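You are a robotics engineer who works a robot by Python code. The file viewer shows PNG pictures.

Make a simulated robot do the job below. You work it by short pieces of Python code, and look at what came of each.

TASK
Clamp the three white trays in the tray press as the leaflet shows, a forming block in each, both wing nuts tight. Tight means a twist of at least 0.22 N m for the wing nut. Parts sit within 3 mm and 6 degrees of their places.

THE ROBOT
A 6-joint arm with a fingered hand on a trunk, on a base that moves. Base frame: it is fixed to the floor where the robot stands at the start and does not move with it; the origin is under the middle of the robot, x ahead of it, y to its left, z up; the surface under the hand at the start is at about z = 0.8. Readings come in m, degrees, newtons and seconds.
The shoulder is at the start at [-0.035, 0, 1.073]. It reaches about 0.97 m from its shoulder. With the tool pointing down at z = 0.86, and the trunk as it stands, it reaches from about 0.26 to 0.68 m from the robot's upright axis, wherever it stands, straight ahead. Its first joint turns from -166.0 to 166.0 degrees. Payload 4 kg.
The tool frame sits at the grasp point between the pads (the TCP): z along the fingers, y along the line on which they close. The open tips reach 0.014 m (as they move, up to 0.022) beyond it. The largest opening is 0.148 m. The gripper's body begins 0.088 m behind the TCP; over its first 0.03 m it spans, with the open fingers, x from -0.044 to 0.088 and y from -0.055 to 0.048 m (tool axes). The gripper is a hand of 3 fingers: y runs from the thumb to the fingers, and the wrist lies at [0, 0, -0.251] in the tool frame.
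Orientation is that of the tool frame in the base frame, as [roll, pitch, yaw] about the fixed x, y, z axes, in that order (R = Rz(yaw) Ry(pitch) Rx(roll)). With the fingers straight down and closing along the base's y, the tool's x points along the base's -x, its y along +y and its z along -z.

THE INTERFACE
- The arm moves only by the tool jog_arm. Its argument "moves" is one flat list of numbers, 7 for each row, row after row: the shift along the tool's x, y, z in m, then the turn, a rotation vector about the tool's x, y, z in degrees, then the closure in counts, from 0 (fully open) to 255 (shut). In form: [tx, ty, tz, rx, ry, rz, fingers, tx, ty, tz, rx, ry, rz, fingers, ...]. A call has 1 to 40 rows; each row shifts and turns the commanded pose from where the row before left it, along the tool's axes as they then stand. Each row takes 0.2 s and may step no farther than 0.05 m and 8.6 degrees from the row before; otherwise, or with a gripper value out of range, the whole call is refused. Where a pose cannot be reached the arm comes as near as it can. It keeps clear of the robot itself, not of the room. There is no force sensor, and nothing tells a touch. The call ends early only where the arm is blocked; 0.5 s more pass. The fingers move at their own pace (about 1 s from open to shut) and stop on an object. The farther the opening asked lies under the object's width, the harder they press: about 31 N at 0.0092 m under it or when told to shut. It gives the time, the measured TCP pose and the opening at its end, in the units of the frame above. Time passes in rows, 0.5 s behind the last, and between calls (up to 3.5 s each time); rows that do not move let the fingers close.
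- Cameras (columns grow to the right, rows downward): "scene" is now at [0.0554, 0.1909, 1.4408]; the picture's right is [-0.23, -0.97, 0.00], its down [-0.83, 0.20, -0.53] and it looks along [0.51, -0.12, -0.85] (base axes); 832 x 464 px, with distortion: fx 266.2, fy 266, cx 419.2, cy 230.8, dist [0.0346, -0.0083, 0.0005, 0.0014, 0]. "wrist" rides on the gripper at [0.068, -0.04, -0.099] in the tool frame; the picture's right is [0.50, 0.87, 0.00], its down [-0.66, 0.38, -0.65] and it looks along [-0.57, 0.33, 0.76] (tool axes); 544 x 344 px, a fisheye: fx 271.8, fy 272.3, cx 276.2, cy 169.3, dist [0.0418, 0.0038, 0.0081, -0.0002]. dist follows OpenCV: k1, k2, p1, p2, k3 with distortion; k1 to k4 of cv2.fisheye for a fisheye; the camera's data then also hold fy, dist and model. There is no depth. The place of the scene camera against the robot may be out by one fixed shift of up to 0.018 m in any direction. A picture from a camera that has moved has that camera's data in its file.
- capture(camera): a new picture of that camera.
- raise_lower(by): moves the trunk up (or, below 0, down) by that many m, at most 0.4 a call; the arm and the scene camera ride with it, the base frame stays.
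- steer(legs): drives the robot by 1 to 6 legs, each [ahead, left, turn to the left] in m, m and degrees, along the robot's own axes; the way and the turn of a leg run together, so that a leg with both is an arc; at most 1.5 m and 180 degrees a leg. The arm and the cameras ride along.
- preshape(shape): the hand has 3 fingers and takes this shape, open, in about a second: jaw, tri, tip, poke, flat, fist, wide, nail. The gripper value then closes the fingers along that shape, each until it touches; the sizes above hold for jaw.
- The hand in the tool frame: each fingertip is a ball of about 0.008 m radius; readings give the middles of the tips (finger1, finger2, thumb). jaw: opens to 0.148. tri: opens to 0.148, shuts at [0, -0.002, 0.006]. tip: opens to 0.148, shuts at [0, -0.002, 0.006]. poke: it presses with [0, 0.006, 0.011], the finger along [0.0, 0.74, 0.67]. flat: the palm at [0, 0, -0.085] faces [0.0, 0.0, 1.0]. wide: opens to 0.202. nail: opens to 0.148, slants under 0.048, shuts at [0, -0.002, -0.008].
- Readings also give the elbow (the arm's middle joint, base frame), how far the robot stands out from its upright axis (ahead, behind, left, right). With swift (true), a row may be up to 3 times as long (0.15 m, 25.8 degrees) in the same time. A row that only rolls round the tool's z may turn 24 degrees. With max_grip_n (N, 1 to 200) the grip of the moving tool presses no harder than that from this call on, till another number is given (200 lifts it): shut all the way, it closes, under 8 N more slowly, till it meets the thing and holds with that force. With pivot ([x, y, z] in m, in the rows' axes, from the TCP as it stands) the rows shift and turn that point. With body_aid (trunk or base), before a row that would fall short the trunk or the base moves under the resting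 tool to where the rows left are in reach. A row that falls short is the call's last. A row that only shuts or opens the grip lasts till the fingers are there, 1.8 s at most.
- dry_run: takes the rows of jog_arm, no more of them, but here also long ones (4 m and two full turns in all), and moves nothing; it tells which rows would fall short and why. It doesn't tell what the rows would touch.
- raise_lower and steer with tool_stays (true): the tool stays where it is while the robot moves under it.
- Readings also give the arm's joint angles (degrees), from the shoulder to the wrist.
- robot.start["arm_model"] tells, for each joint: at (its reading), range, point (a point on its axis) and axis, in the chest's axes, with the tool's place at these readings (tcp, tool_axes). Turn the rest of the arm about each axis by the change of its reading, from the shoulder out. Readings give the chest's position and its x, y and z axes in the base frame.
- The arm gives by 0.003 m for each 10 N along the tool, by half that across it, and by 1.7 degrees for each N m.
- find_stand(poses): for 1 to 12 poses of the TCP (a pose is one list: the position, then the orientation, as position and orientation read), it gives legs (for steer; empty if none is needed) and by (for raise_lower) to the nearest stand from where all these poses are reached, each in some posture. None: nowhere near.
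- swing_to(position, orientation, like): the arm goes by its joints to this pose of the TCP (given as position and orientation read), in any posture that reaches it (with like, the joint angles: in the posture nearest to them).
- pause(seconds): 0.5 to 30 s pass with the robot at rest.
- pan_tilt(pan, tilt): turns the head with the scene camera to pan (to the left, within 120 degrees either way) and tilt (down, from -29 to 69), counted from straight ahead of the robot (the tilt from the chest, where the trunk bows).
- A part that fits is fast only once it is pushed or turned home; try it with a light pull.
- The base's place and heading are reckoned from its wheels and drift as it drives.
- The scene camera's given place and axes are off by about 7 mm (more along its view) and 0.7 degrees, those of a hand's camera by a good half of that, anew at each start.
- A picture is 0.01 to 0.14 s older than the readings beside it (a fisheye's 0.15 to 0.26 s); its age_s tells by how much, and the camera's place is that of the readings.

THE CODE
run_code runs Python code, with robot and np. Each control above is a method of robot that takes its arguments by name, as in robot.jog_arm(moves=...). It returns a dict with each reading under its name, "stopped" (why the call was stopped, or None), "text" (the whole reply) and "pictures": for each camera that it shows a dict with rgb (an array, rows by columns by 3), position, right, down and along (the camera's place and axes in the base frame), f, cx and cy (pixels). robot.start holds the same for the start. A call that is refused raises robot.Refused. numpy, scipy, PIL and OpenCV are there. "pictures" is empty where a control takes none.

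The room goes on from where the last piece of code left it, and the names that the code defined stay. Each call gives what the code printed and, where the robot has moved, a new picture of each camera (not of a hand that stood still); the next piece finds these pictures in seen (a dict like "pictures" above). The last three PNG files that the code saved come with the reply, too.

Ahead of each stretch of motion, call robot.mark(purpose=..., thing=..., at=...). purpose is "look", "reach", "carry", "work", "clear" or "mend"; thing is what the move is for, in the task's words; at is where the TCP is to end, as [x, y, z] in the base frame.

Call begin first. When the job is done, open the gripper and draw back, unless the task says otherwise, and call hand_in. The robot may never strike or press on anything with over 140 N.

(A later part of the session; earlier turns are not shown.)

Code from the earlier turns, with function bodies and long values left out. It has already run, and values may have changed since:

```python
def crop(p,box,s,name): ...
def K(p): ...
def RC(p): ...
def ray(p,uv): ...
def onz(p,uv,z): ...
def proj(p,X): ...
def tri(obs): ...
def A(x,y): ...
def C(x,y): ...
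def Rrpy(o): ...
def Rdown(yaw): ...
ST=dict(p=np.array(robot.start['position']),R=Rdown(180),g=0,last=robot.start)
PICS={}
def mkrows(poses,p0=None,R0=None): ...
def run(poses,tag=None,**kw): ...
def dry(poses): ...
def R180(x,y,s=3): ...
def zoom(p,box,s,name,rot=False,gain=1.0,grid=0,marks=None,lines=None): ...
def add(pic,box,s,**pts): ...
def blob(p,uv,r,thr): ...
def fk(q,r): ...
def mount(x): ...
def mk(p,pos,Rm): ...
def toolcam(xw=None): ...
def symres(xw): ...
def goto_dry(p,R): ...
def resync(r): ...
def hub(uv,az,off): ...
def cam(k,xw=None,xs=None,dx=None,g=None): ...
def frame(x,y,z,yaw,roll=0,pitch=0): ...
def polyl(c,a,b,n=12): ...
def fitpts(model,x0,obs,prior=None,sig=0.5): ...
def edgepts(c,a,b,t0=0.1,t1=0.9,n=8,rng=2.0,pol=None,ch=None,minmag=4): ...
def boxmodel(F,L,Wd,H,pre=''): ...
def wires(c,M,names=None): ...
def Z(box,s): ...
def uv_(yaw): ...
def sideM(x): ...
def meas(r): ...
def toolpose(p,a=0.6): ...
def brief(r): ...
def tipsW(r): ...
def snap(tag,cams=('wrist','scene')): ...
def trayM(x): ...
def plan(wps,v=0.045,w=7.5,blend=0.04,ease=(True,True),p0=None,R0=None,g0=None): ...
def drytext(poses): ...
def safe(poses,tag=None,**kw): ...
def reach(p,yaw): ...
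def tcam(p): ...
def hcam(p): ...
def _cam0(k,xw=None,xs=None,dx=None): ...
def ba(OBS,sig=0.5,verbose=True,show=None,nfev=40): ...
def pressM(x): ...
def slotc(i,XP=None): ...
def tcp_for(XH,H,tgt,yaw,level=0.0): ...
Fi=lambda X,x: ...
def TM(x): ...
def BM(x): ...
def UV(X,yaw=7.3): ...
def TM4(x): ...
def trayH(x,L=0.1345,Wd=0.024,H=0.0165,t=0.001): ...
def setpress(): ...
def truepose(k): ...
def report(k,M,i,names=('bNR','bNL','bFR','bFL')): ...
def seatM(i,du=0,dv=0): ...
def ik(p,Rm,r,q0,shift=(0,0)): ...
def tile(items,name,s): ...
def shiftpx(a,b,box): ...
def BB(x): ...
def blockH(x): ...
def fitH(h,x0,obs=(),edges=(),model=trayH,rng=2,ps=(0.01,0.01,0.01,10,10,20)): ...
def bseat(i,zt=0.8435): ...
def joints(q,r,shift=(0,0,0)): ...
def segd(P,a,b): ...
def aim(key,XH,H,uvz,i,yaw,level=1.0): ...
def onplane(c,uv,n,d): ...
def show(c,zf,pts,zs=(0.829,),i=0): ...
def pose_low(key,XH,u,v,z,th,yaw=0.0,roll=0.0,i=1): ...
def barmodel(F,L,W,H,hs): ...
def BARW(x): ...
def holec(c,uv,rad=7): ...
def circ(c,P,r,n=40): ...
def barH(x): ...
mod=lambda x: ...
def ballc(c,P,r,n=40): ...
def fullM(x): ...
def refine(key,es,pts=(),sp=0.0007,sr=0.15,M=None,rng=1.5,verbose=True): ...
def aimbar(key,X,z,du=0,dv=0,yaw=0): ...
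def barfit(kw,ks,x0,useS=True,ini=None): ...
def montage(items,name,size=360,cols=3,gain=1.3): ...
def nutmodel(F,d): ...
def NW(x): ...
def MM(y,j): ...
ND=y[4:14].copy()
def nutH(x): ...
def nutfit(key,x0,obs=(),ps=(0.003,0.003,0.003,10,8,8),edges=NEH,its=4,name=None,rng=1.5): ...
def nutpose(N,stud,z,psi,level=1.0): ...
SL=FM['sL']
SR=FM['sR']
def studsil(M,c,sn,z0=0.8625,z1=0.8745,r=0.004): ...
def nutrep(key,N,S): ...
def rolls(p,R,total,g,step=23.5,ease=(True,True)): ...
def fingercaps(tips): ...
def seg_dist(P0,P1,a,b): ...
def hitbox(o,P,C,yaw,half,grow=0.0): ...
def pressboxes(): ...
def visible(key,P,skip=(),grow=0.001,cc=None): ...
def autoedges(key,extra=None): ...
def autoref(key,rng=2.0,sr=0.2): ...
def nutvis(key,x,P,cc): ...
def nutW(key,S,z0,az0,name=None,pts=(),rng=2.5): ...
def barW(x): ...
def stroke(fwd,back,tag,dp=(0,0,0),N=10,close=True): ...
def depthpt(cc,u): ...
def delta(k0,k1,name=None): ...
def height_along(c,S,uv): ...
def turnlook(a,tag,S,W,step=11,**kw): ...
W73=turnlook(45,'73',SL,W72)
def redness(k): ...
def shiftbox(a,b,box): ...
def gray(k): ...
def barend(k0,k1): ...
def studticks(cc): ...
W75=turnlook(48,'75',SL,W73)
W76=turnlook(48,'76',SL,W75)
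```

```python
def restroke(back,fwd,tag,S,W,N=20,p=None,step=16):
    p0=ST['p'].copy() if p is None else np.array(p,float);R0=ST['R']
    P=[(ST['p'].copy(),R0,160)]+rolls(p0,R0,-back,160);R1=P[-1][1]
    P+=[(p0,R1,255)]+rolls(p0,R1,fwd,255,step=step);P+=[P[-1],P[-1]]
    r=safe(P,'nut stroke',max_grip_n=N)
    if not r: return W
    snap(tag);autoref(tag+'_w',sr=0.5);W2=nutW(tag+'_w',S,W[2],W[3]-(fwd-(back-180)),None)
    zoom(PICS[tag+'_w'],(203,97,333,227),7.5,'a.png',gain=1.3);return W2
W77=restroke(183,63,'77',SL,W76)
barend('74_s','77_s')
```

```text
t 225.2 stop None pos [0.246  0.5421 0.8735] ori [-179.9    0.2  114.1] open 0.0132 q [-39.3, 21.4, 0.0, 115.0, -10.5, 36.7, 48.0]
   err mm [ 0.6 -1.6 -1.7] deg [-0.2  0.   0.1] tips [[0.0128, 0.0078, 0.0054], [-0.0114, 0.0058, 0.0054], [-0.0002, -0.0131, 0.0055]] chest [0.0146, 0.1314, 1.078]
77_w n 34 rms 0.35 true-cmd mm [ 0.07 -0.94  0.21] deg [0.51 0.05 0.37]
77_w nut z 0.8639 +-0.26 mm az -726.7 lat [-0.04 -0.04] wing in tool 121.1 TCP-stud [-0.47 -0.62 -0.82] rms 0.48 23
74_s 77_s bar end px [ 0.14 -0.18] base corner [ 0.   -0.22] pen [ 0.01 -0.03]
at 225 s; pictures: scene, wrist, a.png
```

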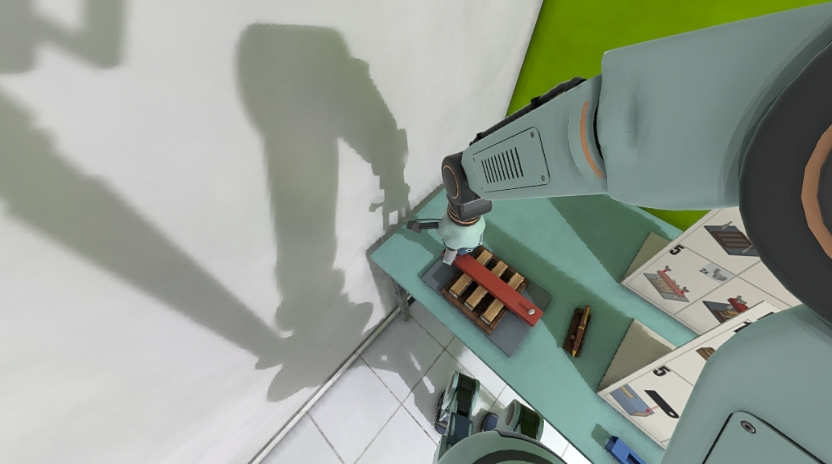

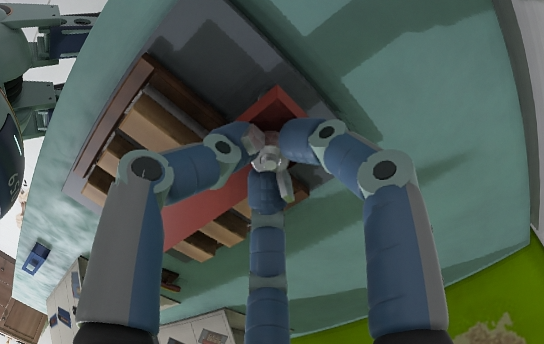

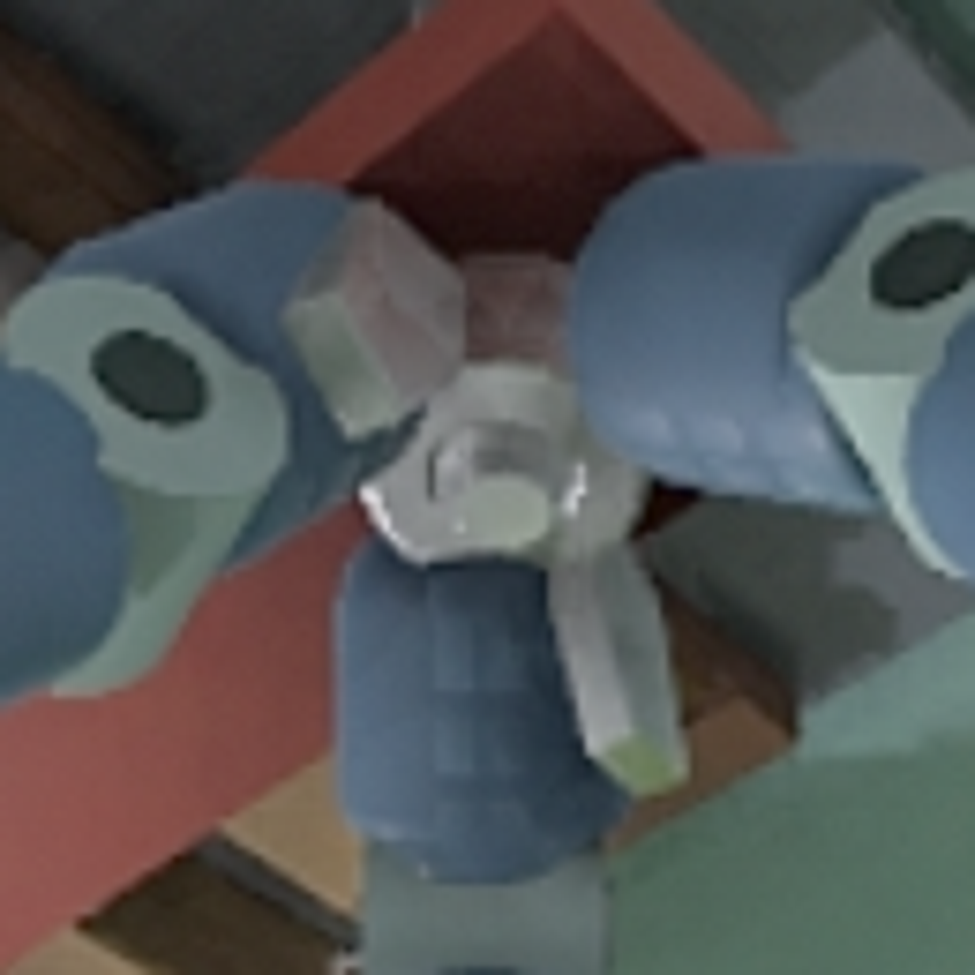

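```python
W78=turnlook(60,'78',SL,W77,step=15)
snap('78',('scene',));barend('74_s','78_s')
```

```text
t 226.7 stop None pos [0.2448 0.5422 0.8748] ori [-179.9    0.1   54.1] open 0.0131 q [-39.2, 21.3, 0.0, 115.1, -10.1, 36.6, 107.7]
   err mm [-0.6 -1.5 -0.5] deg [-0.1  0.1  0.1] tips [[0.0124, 0.0057, 0.0061], [-0.0114, 0.0058, 0.0054], [-0.0002, -0.0131, 0.0055]] chest [0.013, 0.1315, 1.0786]
78_w n 26 rms 0.33 true-cmd mm [-0.22 -2.46 -1.98] deg [0.36 0.13 0.17]
78_w nut z 0.8623 +-0.48 mm az -788.0 lat [ 0.28 -1.69] wing in tool 122.2 TCP-stud [-0.76 -2.14 -3.01] rms 0.37 26
74_s 78_s bar end px [ 0.28 -0.04] base corner [-0.01 -0.18] pen [0.1  0.02]
at 227 s; pictures: scene, wrist, a.png
```

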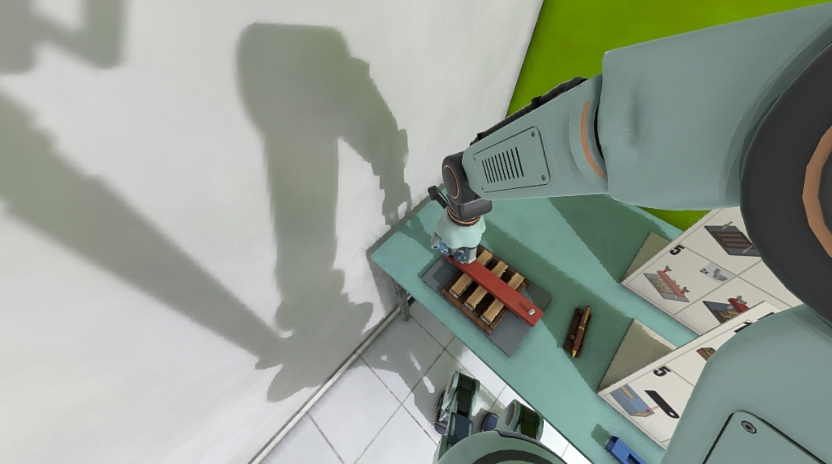

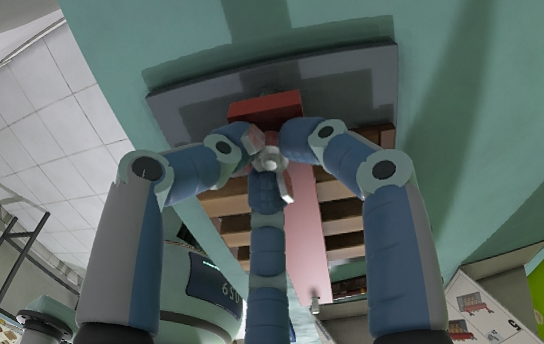

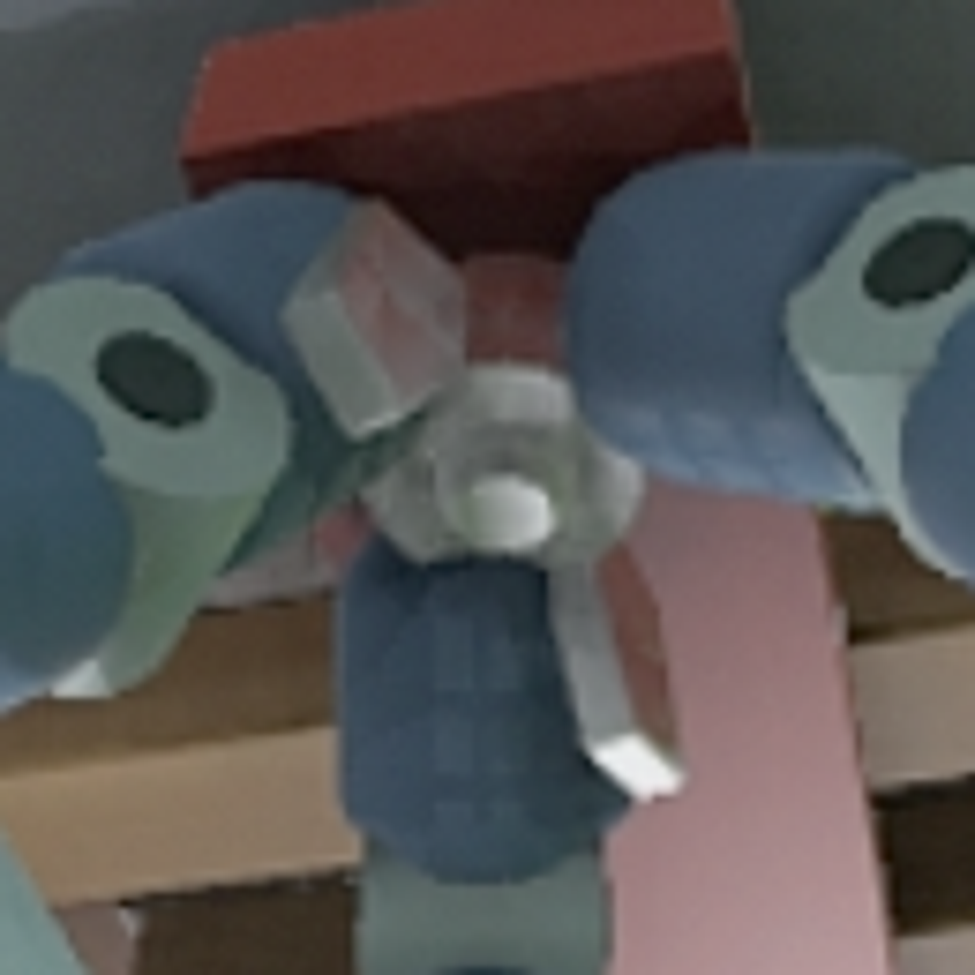

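```python
W79=turnlook(60,'79',SL,W78,step=15)
snap('79',('scene',));barend('74_s','79_s')
```

```text
t 228.2 stop None pos [0.245  0.544  0.8743] ori [-179.9   -0.    -6.3] open 0.0131 q [-39.3, 21.3, 0.0, 115.1, -10.3, 36.3, 168.2]
   err mm [-0.4  0.3 -1. ] deg [ 0.1 -0.  -0.3] tips [[0.0133, 0.0059, 0.0048], [-0.0114, 0.0058, 0.0054], [0.0, -0.0128, 0.0051]] chest [0.0132, 0.1316, 1.0786]
79_w n 33 rms 0.27 true-cmd mm [ 0.2   0.43 -0.79] deg [ 0.39 -0.14  0.15]
79_w nut z 0.8627 +-0.29 mm az -848.3 lat [-0.02 -0.34] wing in tool 122.5 TCP-stud [-0.34  0.75 -1.82] rms 0.48 24
74_s 79_s bar end px [0.26 0.05] base corner [ 0.01 -0.18] pen [0.15 0.07]
at 228 s; pictures: scene, wrist, a.png
```

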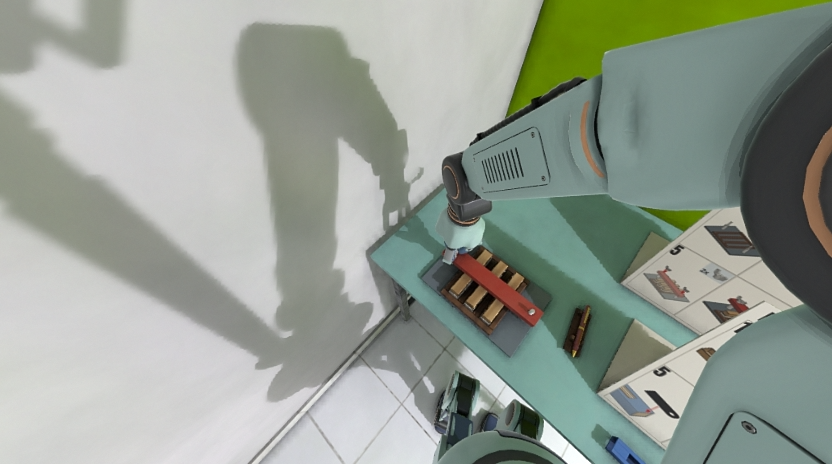

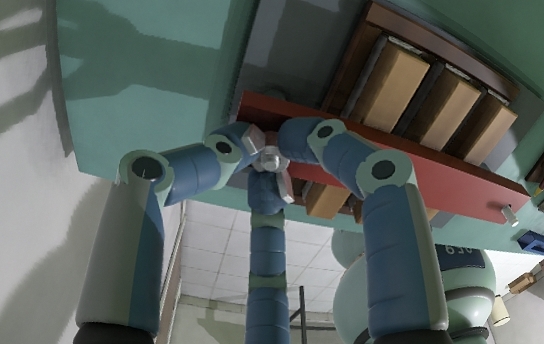

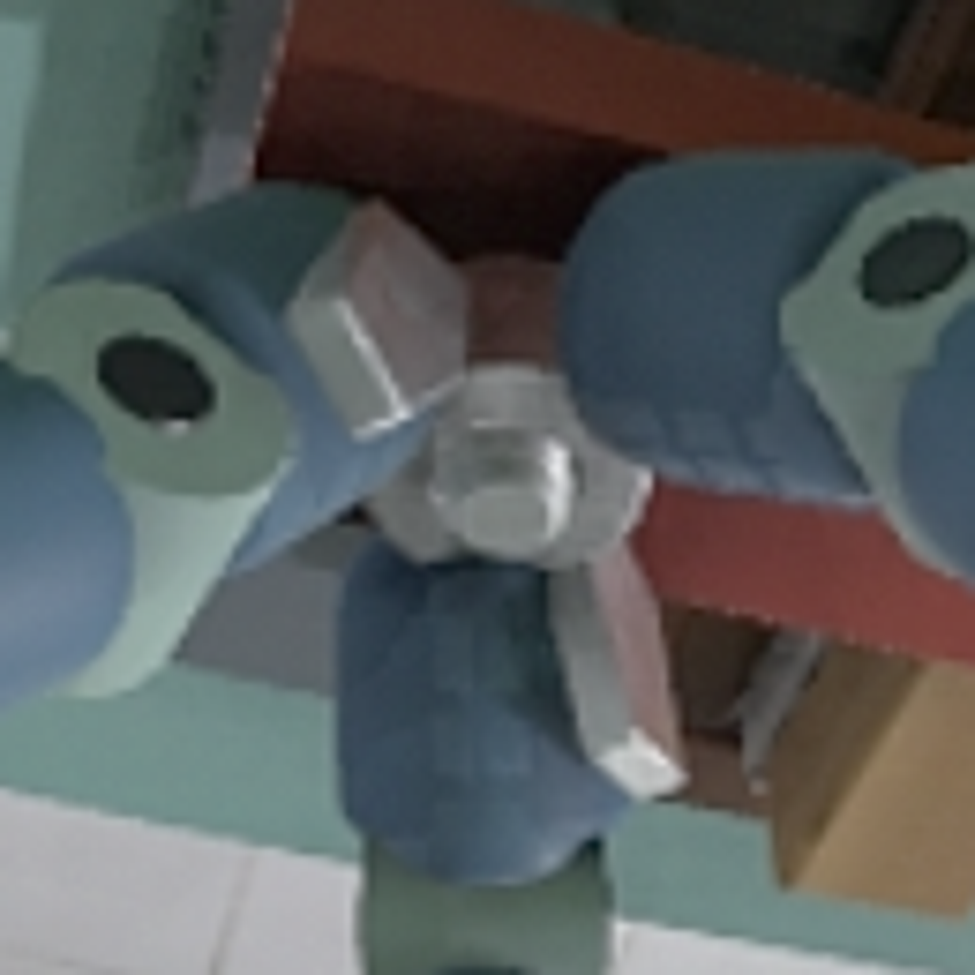

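```python
print(ND)
def hubw(W):
    def f(cc):
        M=nutmodel(frame(W[0],W[1],W[2],W[3]),ND);return wires(cc,M,[n for n in M if np.ndim(M[n])==2])
    return f
montage([(k,SL-[0,0,0.005],22) for k in ['64_w','76_w','79_w','73_w','75_w','78_w']],'a.png',size=420,cols=3,gain=1.5)
```

```text
[0.009  0.0115 0.0037 0.0188 0.0073 0.0218 0.0204 0.014  0.0222 0.0023]
at 228 s; pictures: a.png
```

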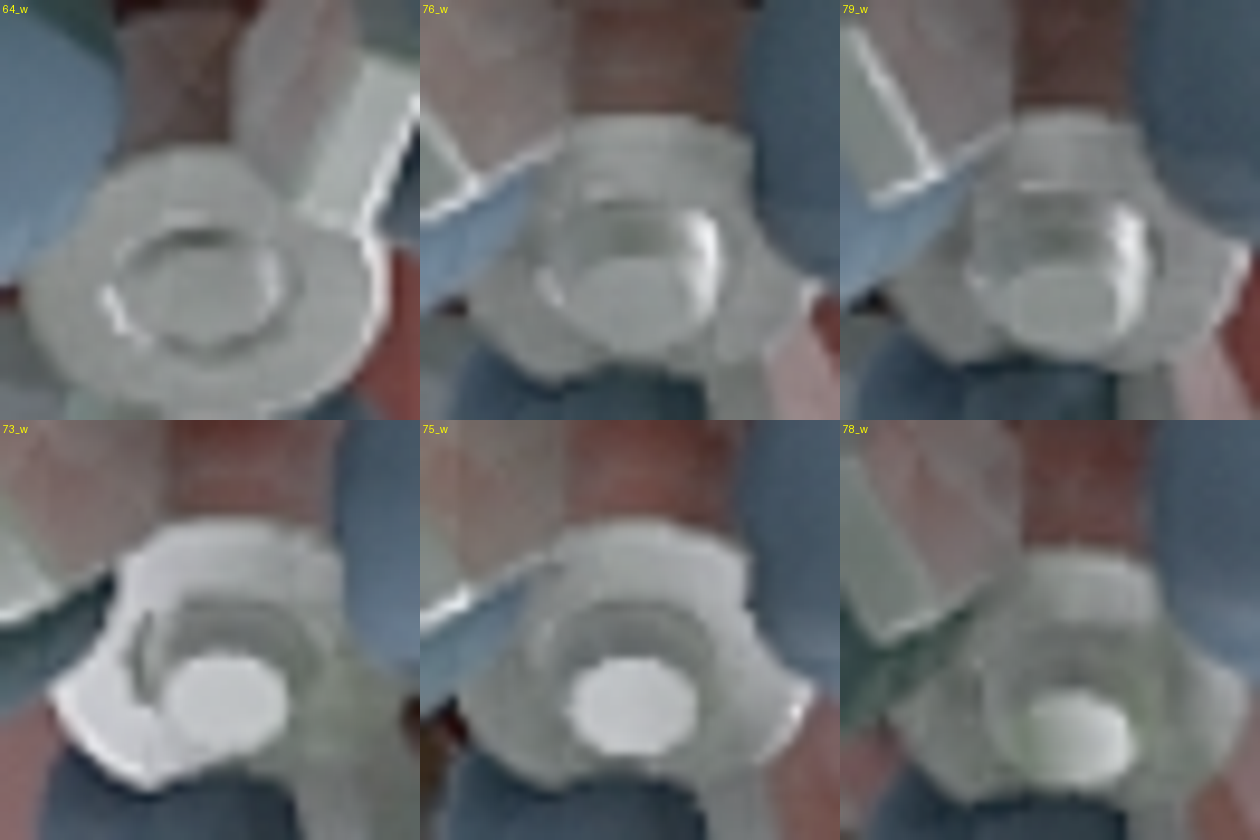

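```python
W80=restroke(180,70,'80',SL,W79)
barend('74_s','80_s')
```

```text
t 235.3 stop None pos [0.2448 0.5407 0.8751] ori [-179.8    0.   104.2] open 0.0144 q [-39.1, 21.3, 0.0, 115.2, -10.1, 36.6, 57.5]
   err mm [-0.6 -3.1 -0.1] deg [-0.1  0.2  0.2] tips [[0.0117, 0.0078, 0.0047], [-0.0097, 0.0065, 0.0046], [0.0002, -0.0134, 0.0057]] chest [0.0134, 0.131, 1.0786]
80_w n 26 rms 0.52 true-cmd mm [ 0.32 -0.93  0.68] deg [0.05 0.23 0.18]
80_w nut z 0.8622 +-0.31 mm az -913.6 lat [0.1  0.04] wing in tool 117.8 TCP-stud [-0.22 -0.61 -0.35] rms 0.41 12
74_s 80_s bar end px [ 0.   -0.16] base corner [ 0.   -0.13] pen [-0.   -0.11]
at 235 s; pictures: scene, wrist, a.png
```

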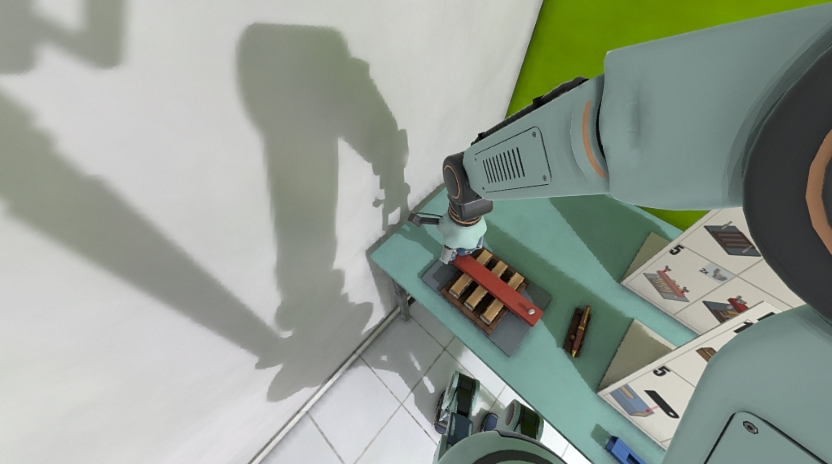

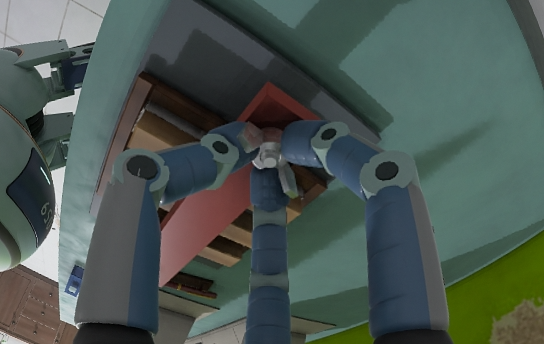

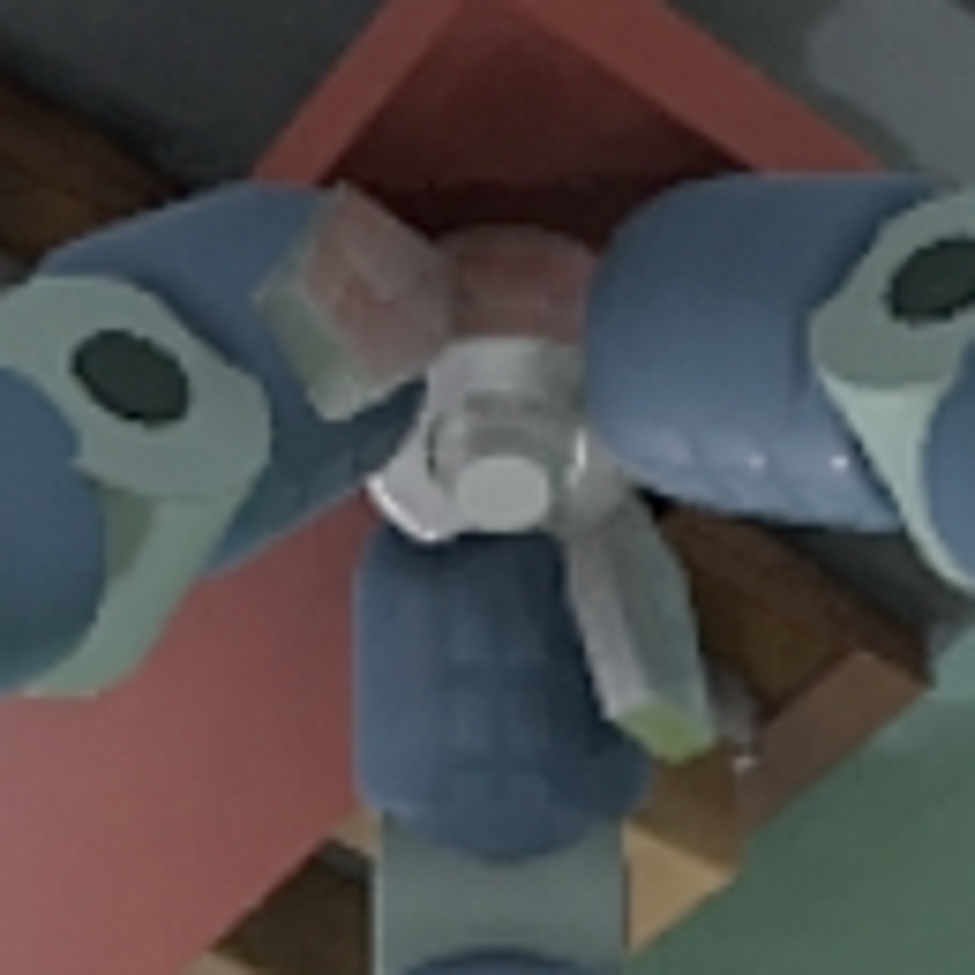

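```python
W81=turnlook(55,'81',SL,W80,step=14)
snap('81',('scene',));barend('74_s','81_s')
montage([(k,SR-[0,0,0.008],26,studticks) for k in ['75_w','78_w','81_w']],'b.png',size=400,cols=3)
```

```text
t 236.7 stop None pos [0.2446 0.5417 0.8742] ori [180.    0.1  49.2] open 0.0144 q [-39.2, 21.2, 0.0, 115.3, -10.3, 36.5, 112.6]
   err mm [-0.8 -2.1 -1.1] deg [-0.1  0.1  0.2] tips [[0.0129, 0.0077, 0.0044], [-0.0097, 0.0065, 0.0046], [0.0002, -0.0134, 0.0057]] chest [0.0132, 0.1318, 1.077]
81_w n 23 rms 0.4 true-cmd mm [-0.48 -1.07 -1.28] deg [-0.12  0.06  0.31]
81_w nut z 0.8609 +-0.27 mm az -964.2 lat [-0.05  0.1 ] wing in tool 113.5 TCP-stud [-1.02 -0.75 -2.31] rms 0.44 19
74_s 81_s bar end px [ 0.08 -0.24] base corner [ 0.   -0.21] pen [ 0.02 -0.2 ]
at 237 s; pictures: scene, wrist, a.png, b.png
```

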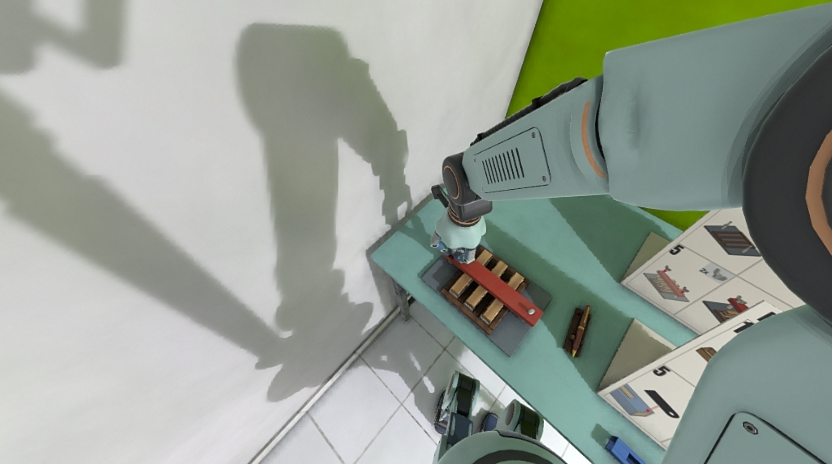

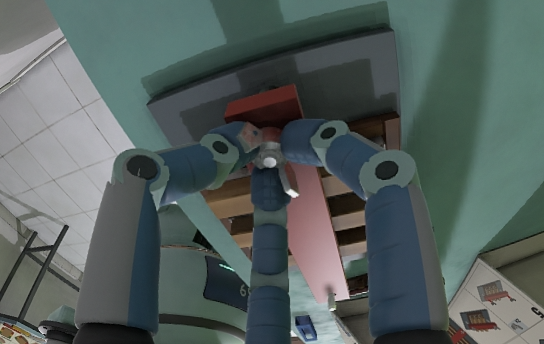

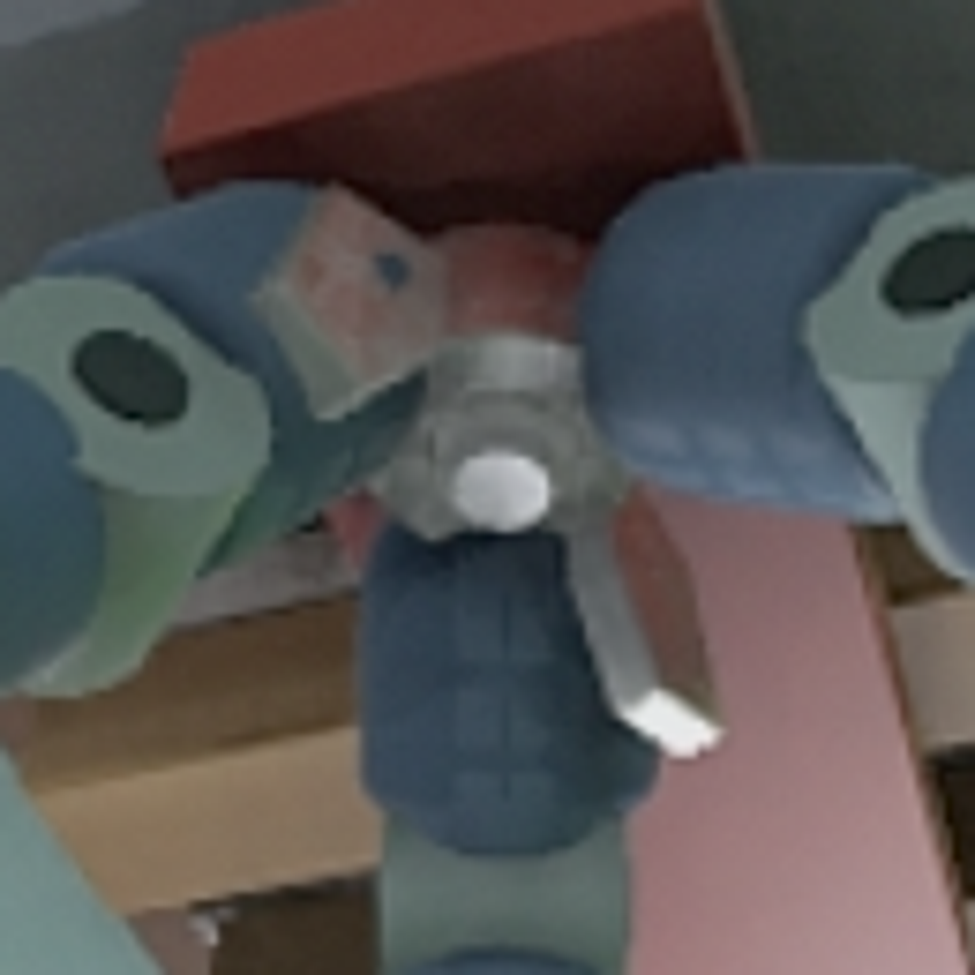

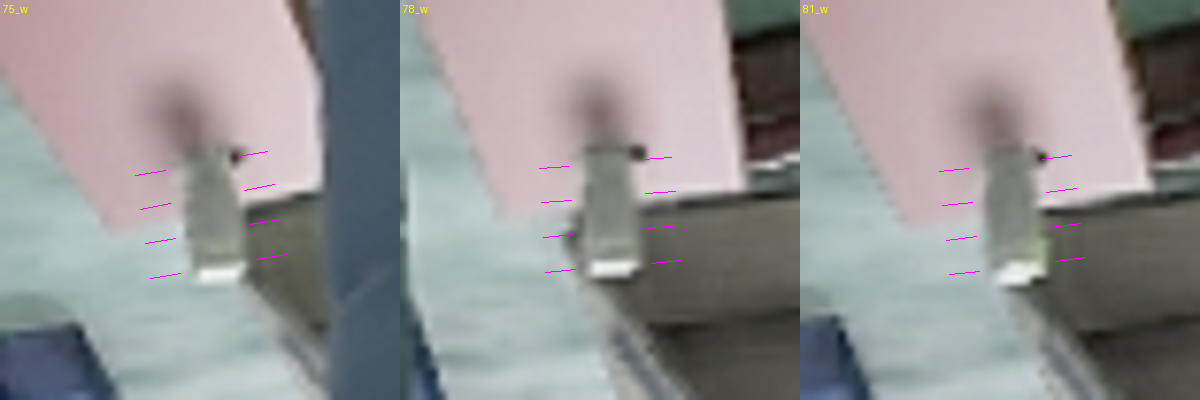

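```python
W82=turnlook(20,'82',SL,W81+[0,0,0,6],step=8)
snap('82',('scene',));barend('74_s','82_s')
```

```text
t 238.0 stop None pos [0.2437 0.5416 0.8732] ori [179.9  -0.   29.2] open 0.0144 q [-39.4, 21.2, 0.0, 115.4, -10.5, 36.3, 133.1]
   err mm [-1.7 -2.2 -2.1] deg [-0.  -0.1  0.2] tips [[0.0129, 0.0077, 0.0044], [-0.009, 0.0071, 0.0049], [0.0002, -0.0134, 0.0057]] chest [0.0132, 0.1319, 1.077]
82_w n 30 rms 0.41 true-cmd mm [-1.45 -0.98 -0.9 ] deg [ 0.07 -0.11  0.27]
82_w nut z 0.8614 +-0.45 mm az -970.9 lat [-0.07  0.17] wing in tool 100.2 TCP-stud [-1.99 -0.66 -1.93] rms 0.54 13
74_s 82_s bar end px [ 0.11 -0.22] base corner [ 0.05 -0.03] pen [ 0.03 -0.21]
at 238 s; pictures: scene, wrist, a.png
```

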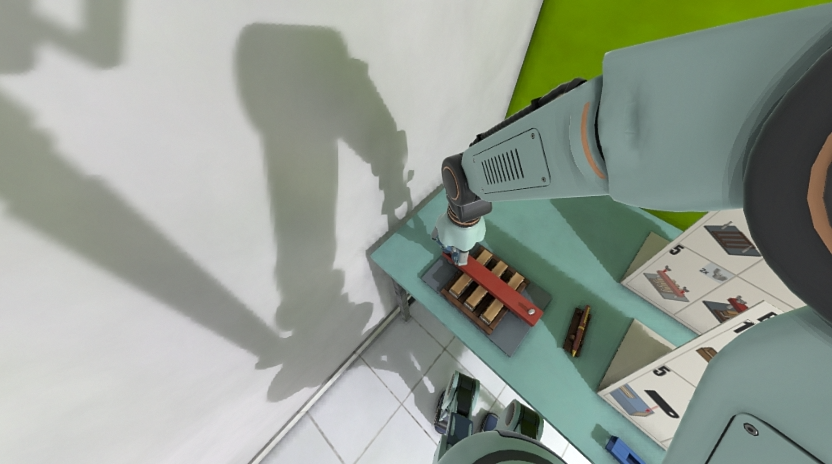

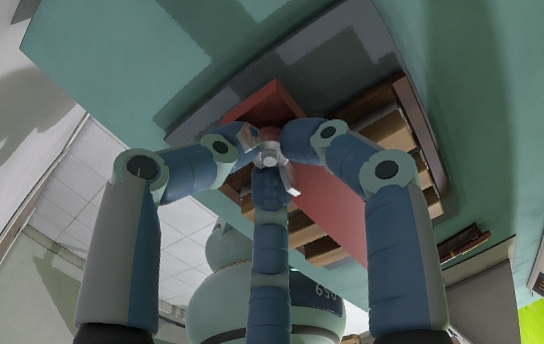

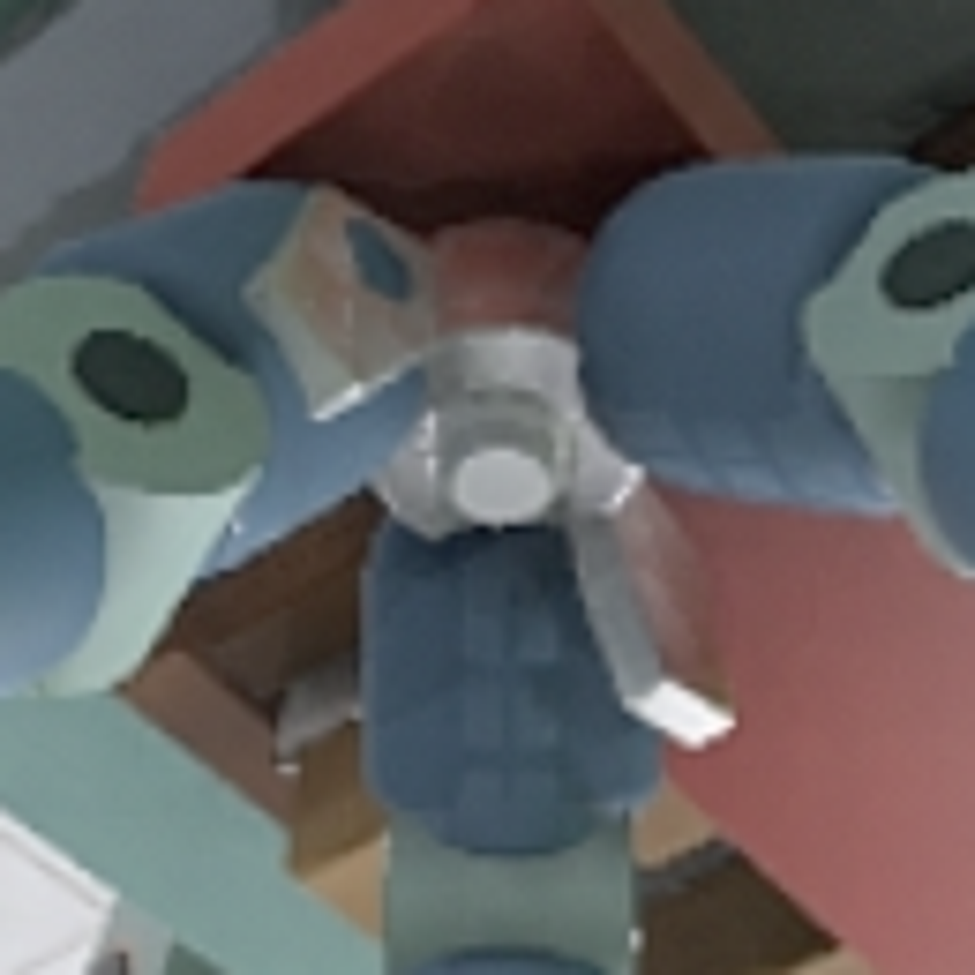

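```python
W82=nutW('82_w',SL,0.861,-981.5,None)
W83=turnlook(20,'83',SL,W82+[0,0,0,3],step=8)
snap('83',('scene',));barend('74_s','83_s')
```

```text
82_w nut z 0.8615 +-0.49 mm az -982.1 lat [-0.35  0.52] wing in tool 111.4 TCP-stud [-1.99 -0.66 -1.93] rms 0.41 19
t 239.3 stop None pos [0.2428 0.542  0.8738] ori [179.8   0.2   9.4] open 0.0145 q [-39.3, 21.3, 0.0, 115.2, -10.2, 36.7, 152.5]
   err mm [-2.6 -1.8 -1.5] deg [-0.2  0.2  0.4] tips [[0.0129, 0.0077, 0.0044], [-0.0091, 0.0071, 0.0043], [0.0002, -0.0134, 0.0057]] chest [0.0129, 0.1321, 1.077]
83_w n 34 rms 0.49 true-cmd mm [-1.6  -1.33 -0.77] deg [0.   0.21 0.42]
83_w nut z 0.8622 +-0.27 mm az -999.1 lat [0.02 0.1 ] wing in tool 108.5 TCP-stud [-2.14 -1.01 -1.79] rms 0.39 21
74_s 83_s bar end px [ 0.16 -0.2 ] base corner [ 0.   -0.05] pen [ 0.09 -0.16]
at 239 s; pictures: scene, wrist, a.png
```

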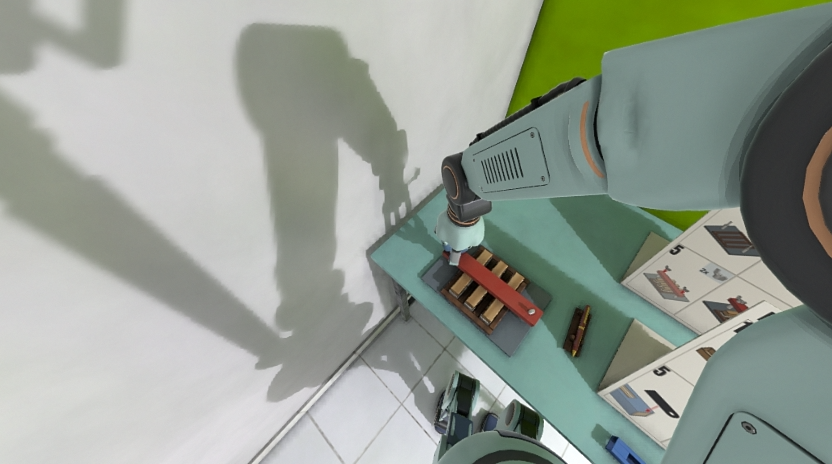

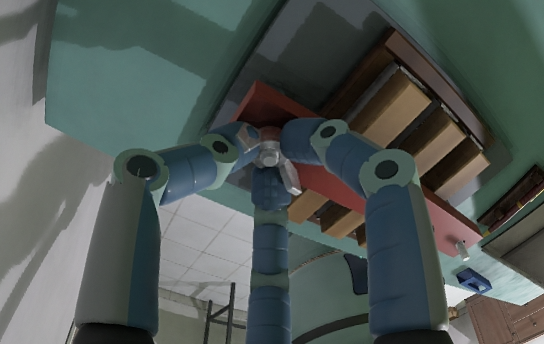

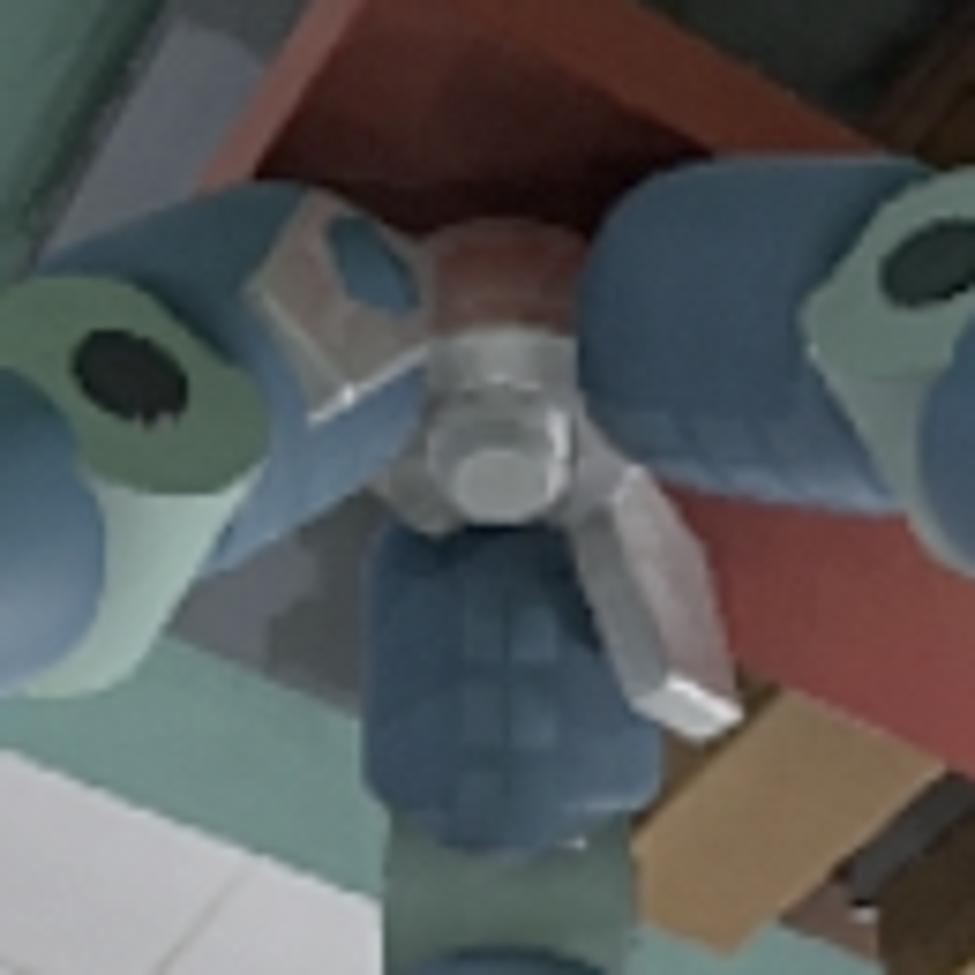

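```python
W84=turnlook(16,'84',SL,W83+[0,0,0,3],step=8)
snap('84',('scene',));barend('74_s','84_s')
zoom(PICS['84_w'],(203,97,333,227),7.5,'b.png',gain=1.3)
r=safe([(ST['p'],ST['R'],160)]*3,'open')
snap('85');autoref('85_w',sr=0.5);W85=nutW('85_w',SL,W84[2],W84[3],'a.png')
d=delta('84_w','85_w')
```

```text
t 240.5 stop None pos [0.2418 0.5429 0.8734] ori [179.8   0.3  -6.5] open 0.0143 q [-39.4, 21.3, 0.0, 115.2, -10.0, 36.7, 168.3]
   err mm [-3.6 -0.8 -1.9] deg [-0.2  0.3  0.5] tips [[0.0139, 0.0069, 0.0046], [-0.0093, 0.0053, 0.0042], [0.0002, -0.0134, 0.0057]] chest [0.0128, 0.1323, 1.077]
84_w n 32 rms 0.31 true-cmd mm [-2.08 -0.85 -0.62] deg [0.32 0.15 0.79]
84_w nut z 0.8621 +-0.32 mm az -1010.9 lat [ 0.1  -0.01] wing in tool 104.7 TCP-stud [-2.62 -0.53 -1.64] rms 0.31 16
74_s 84_s bar end px [ 0.27 -0.18] base corner [ 0.2  -0.25] pen [ 0.16 -0.13]
t 242.4 stop None pos [0.2454 0.5439 0.8743] ori [179.9   0.2  -6.8] open 0.0567 q [-39.2, 21.3, 0.0, 114.9, -10.1, 36.8, 168.4]
   err mm [-0.   0.1 -1. ] deg [-0.1  0.2  0.2] tips [[0.0313, 0.0184, 0.0061], [-0.0313, 0.0179, 0.0064], [0.0003, -0.036, 0.0059]] chest [0.0135, 0.1321, 1.077]
85_w n 31 rms 0.31 true-cmd mm [ 0.69 -0.18  0.66] deg [0.17 0.04 0.43]
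85_w nut z 0.8623 +-0.23 mm az -1011.8 lat [-0.1  -0.13] wing in tool 105.2 TCP-stud [ 0.15  0.14 -0.36] rms 0.36 58
84_w -> 85_w shift mm [3.36 0.65 1.38] turn deg [-0.137  0.118 -0.442] median res 2.49 1500
at 242 s; pictures: scene, wrist, b.png, a.png
```

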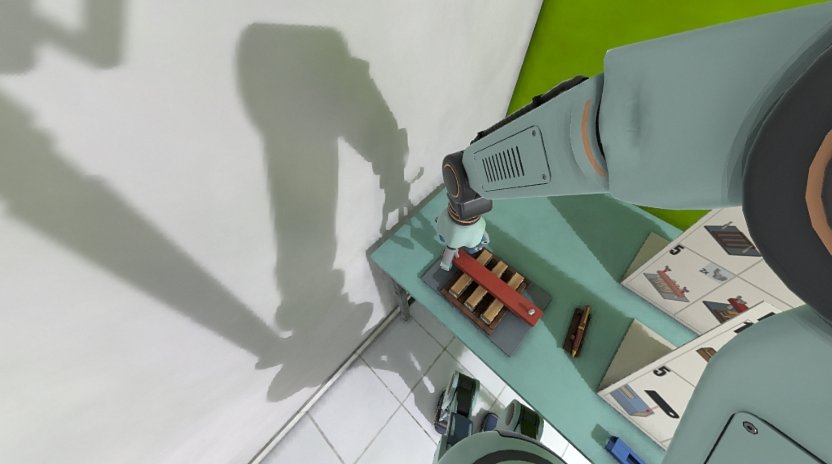

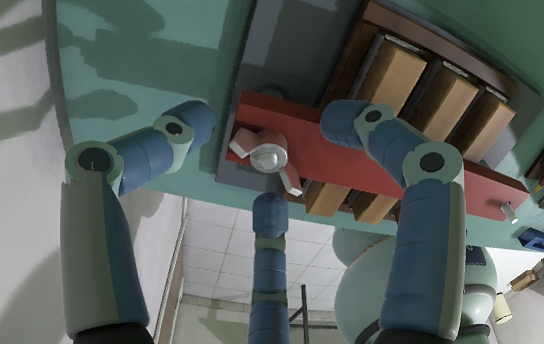

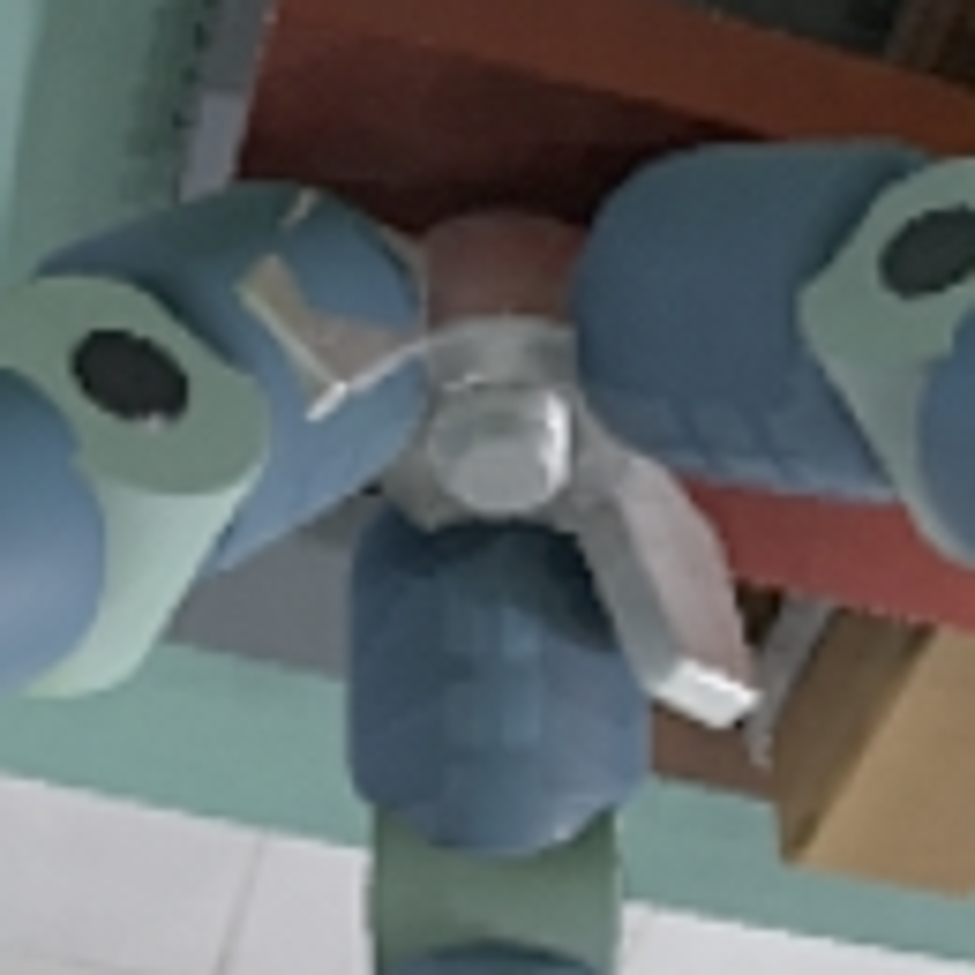

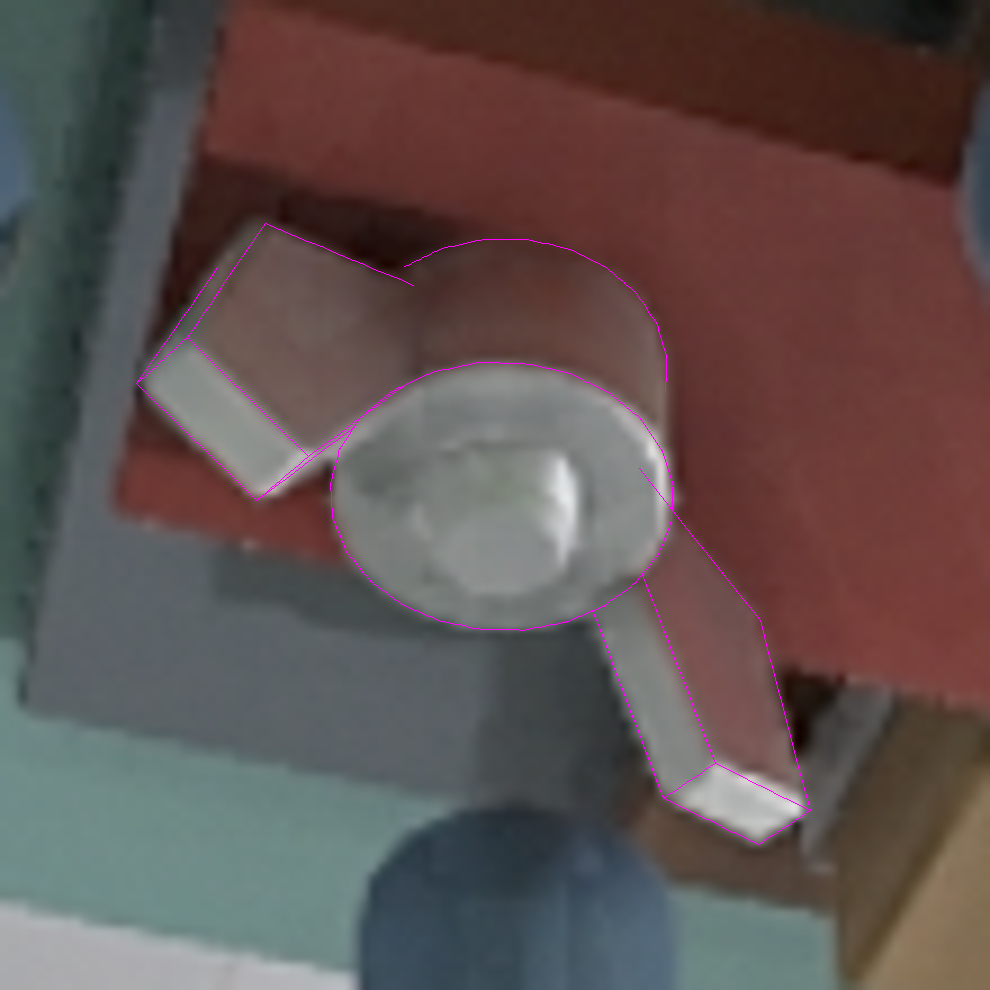

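```python
def tighten(back,fwd,tag,S,W,N=30,step=9,guess=None):
    p0=ST['p'].copy();R0=ST['R']
    P=rolls(p0,R0,-back,160) if back else [];R1=P[-1][1] if back else R0
    P+=[(p0,R1,255)]+rolls(p0,R1,fwd,255,step=step);P+=[P[-1],P[-1]]
    r=safe(P,'nut tighten',max_grip_n=N)
    if not r: return W
    snap(tag);autoref(tag+'_w',sr=0.5);W2=nutW(tag+'_w',S,W[2],W[3]-guess,None)
    zoom(PICS[tag+'_w'],(203,97,333,227),7.5,'a.png',gain=1.3);return W2
W86=tighten(196,40,'86',SL,W85,guess=20)
barend('74_s','86_s')
```

```text
t 248.5 stop None pos [0.2493 0.5423 0.8745] ori [-179.8    0.1  149.8] open 0.0134 q [-39.0, 21.4, 0.0, 114.8, -10.5, 36.9, 12.0]
   err mm [ 3.9 -1.4 -0.8] deg [-0.2  0.   0.8] tips [[0.0137, 0.0062, 0.0046], [-0.0065, 0.0081, 0.0049], [0.0004, -0.013, 0.0051]] chest [0.0154, 0.1322, 1.0783]
86_w n 23 rms 0.21 true-cmd mm [ 2.97 -1.69 -0.11] deg [0.01 0.05 0.99]
86_w nut z 0.8610 +-0.39 mm az -1034.8 lat [-0.14  0.02] wing in tool 104.7 TCP-stud [ 2.43 -1.37 -1.14] rms 0.32 13
74_s 86_s bar end px [-0.41  0.34] base corner [-0.02  0.16] pen [-0.11  0.  ]
at 249 s; pictures: scene, wrist, a.png
```

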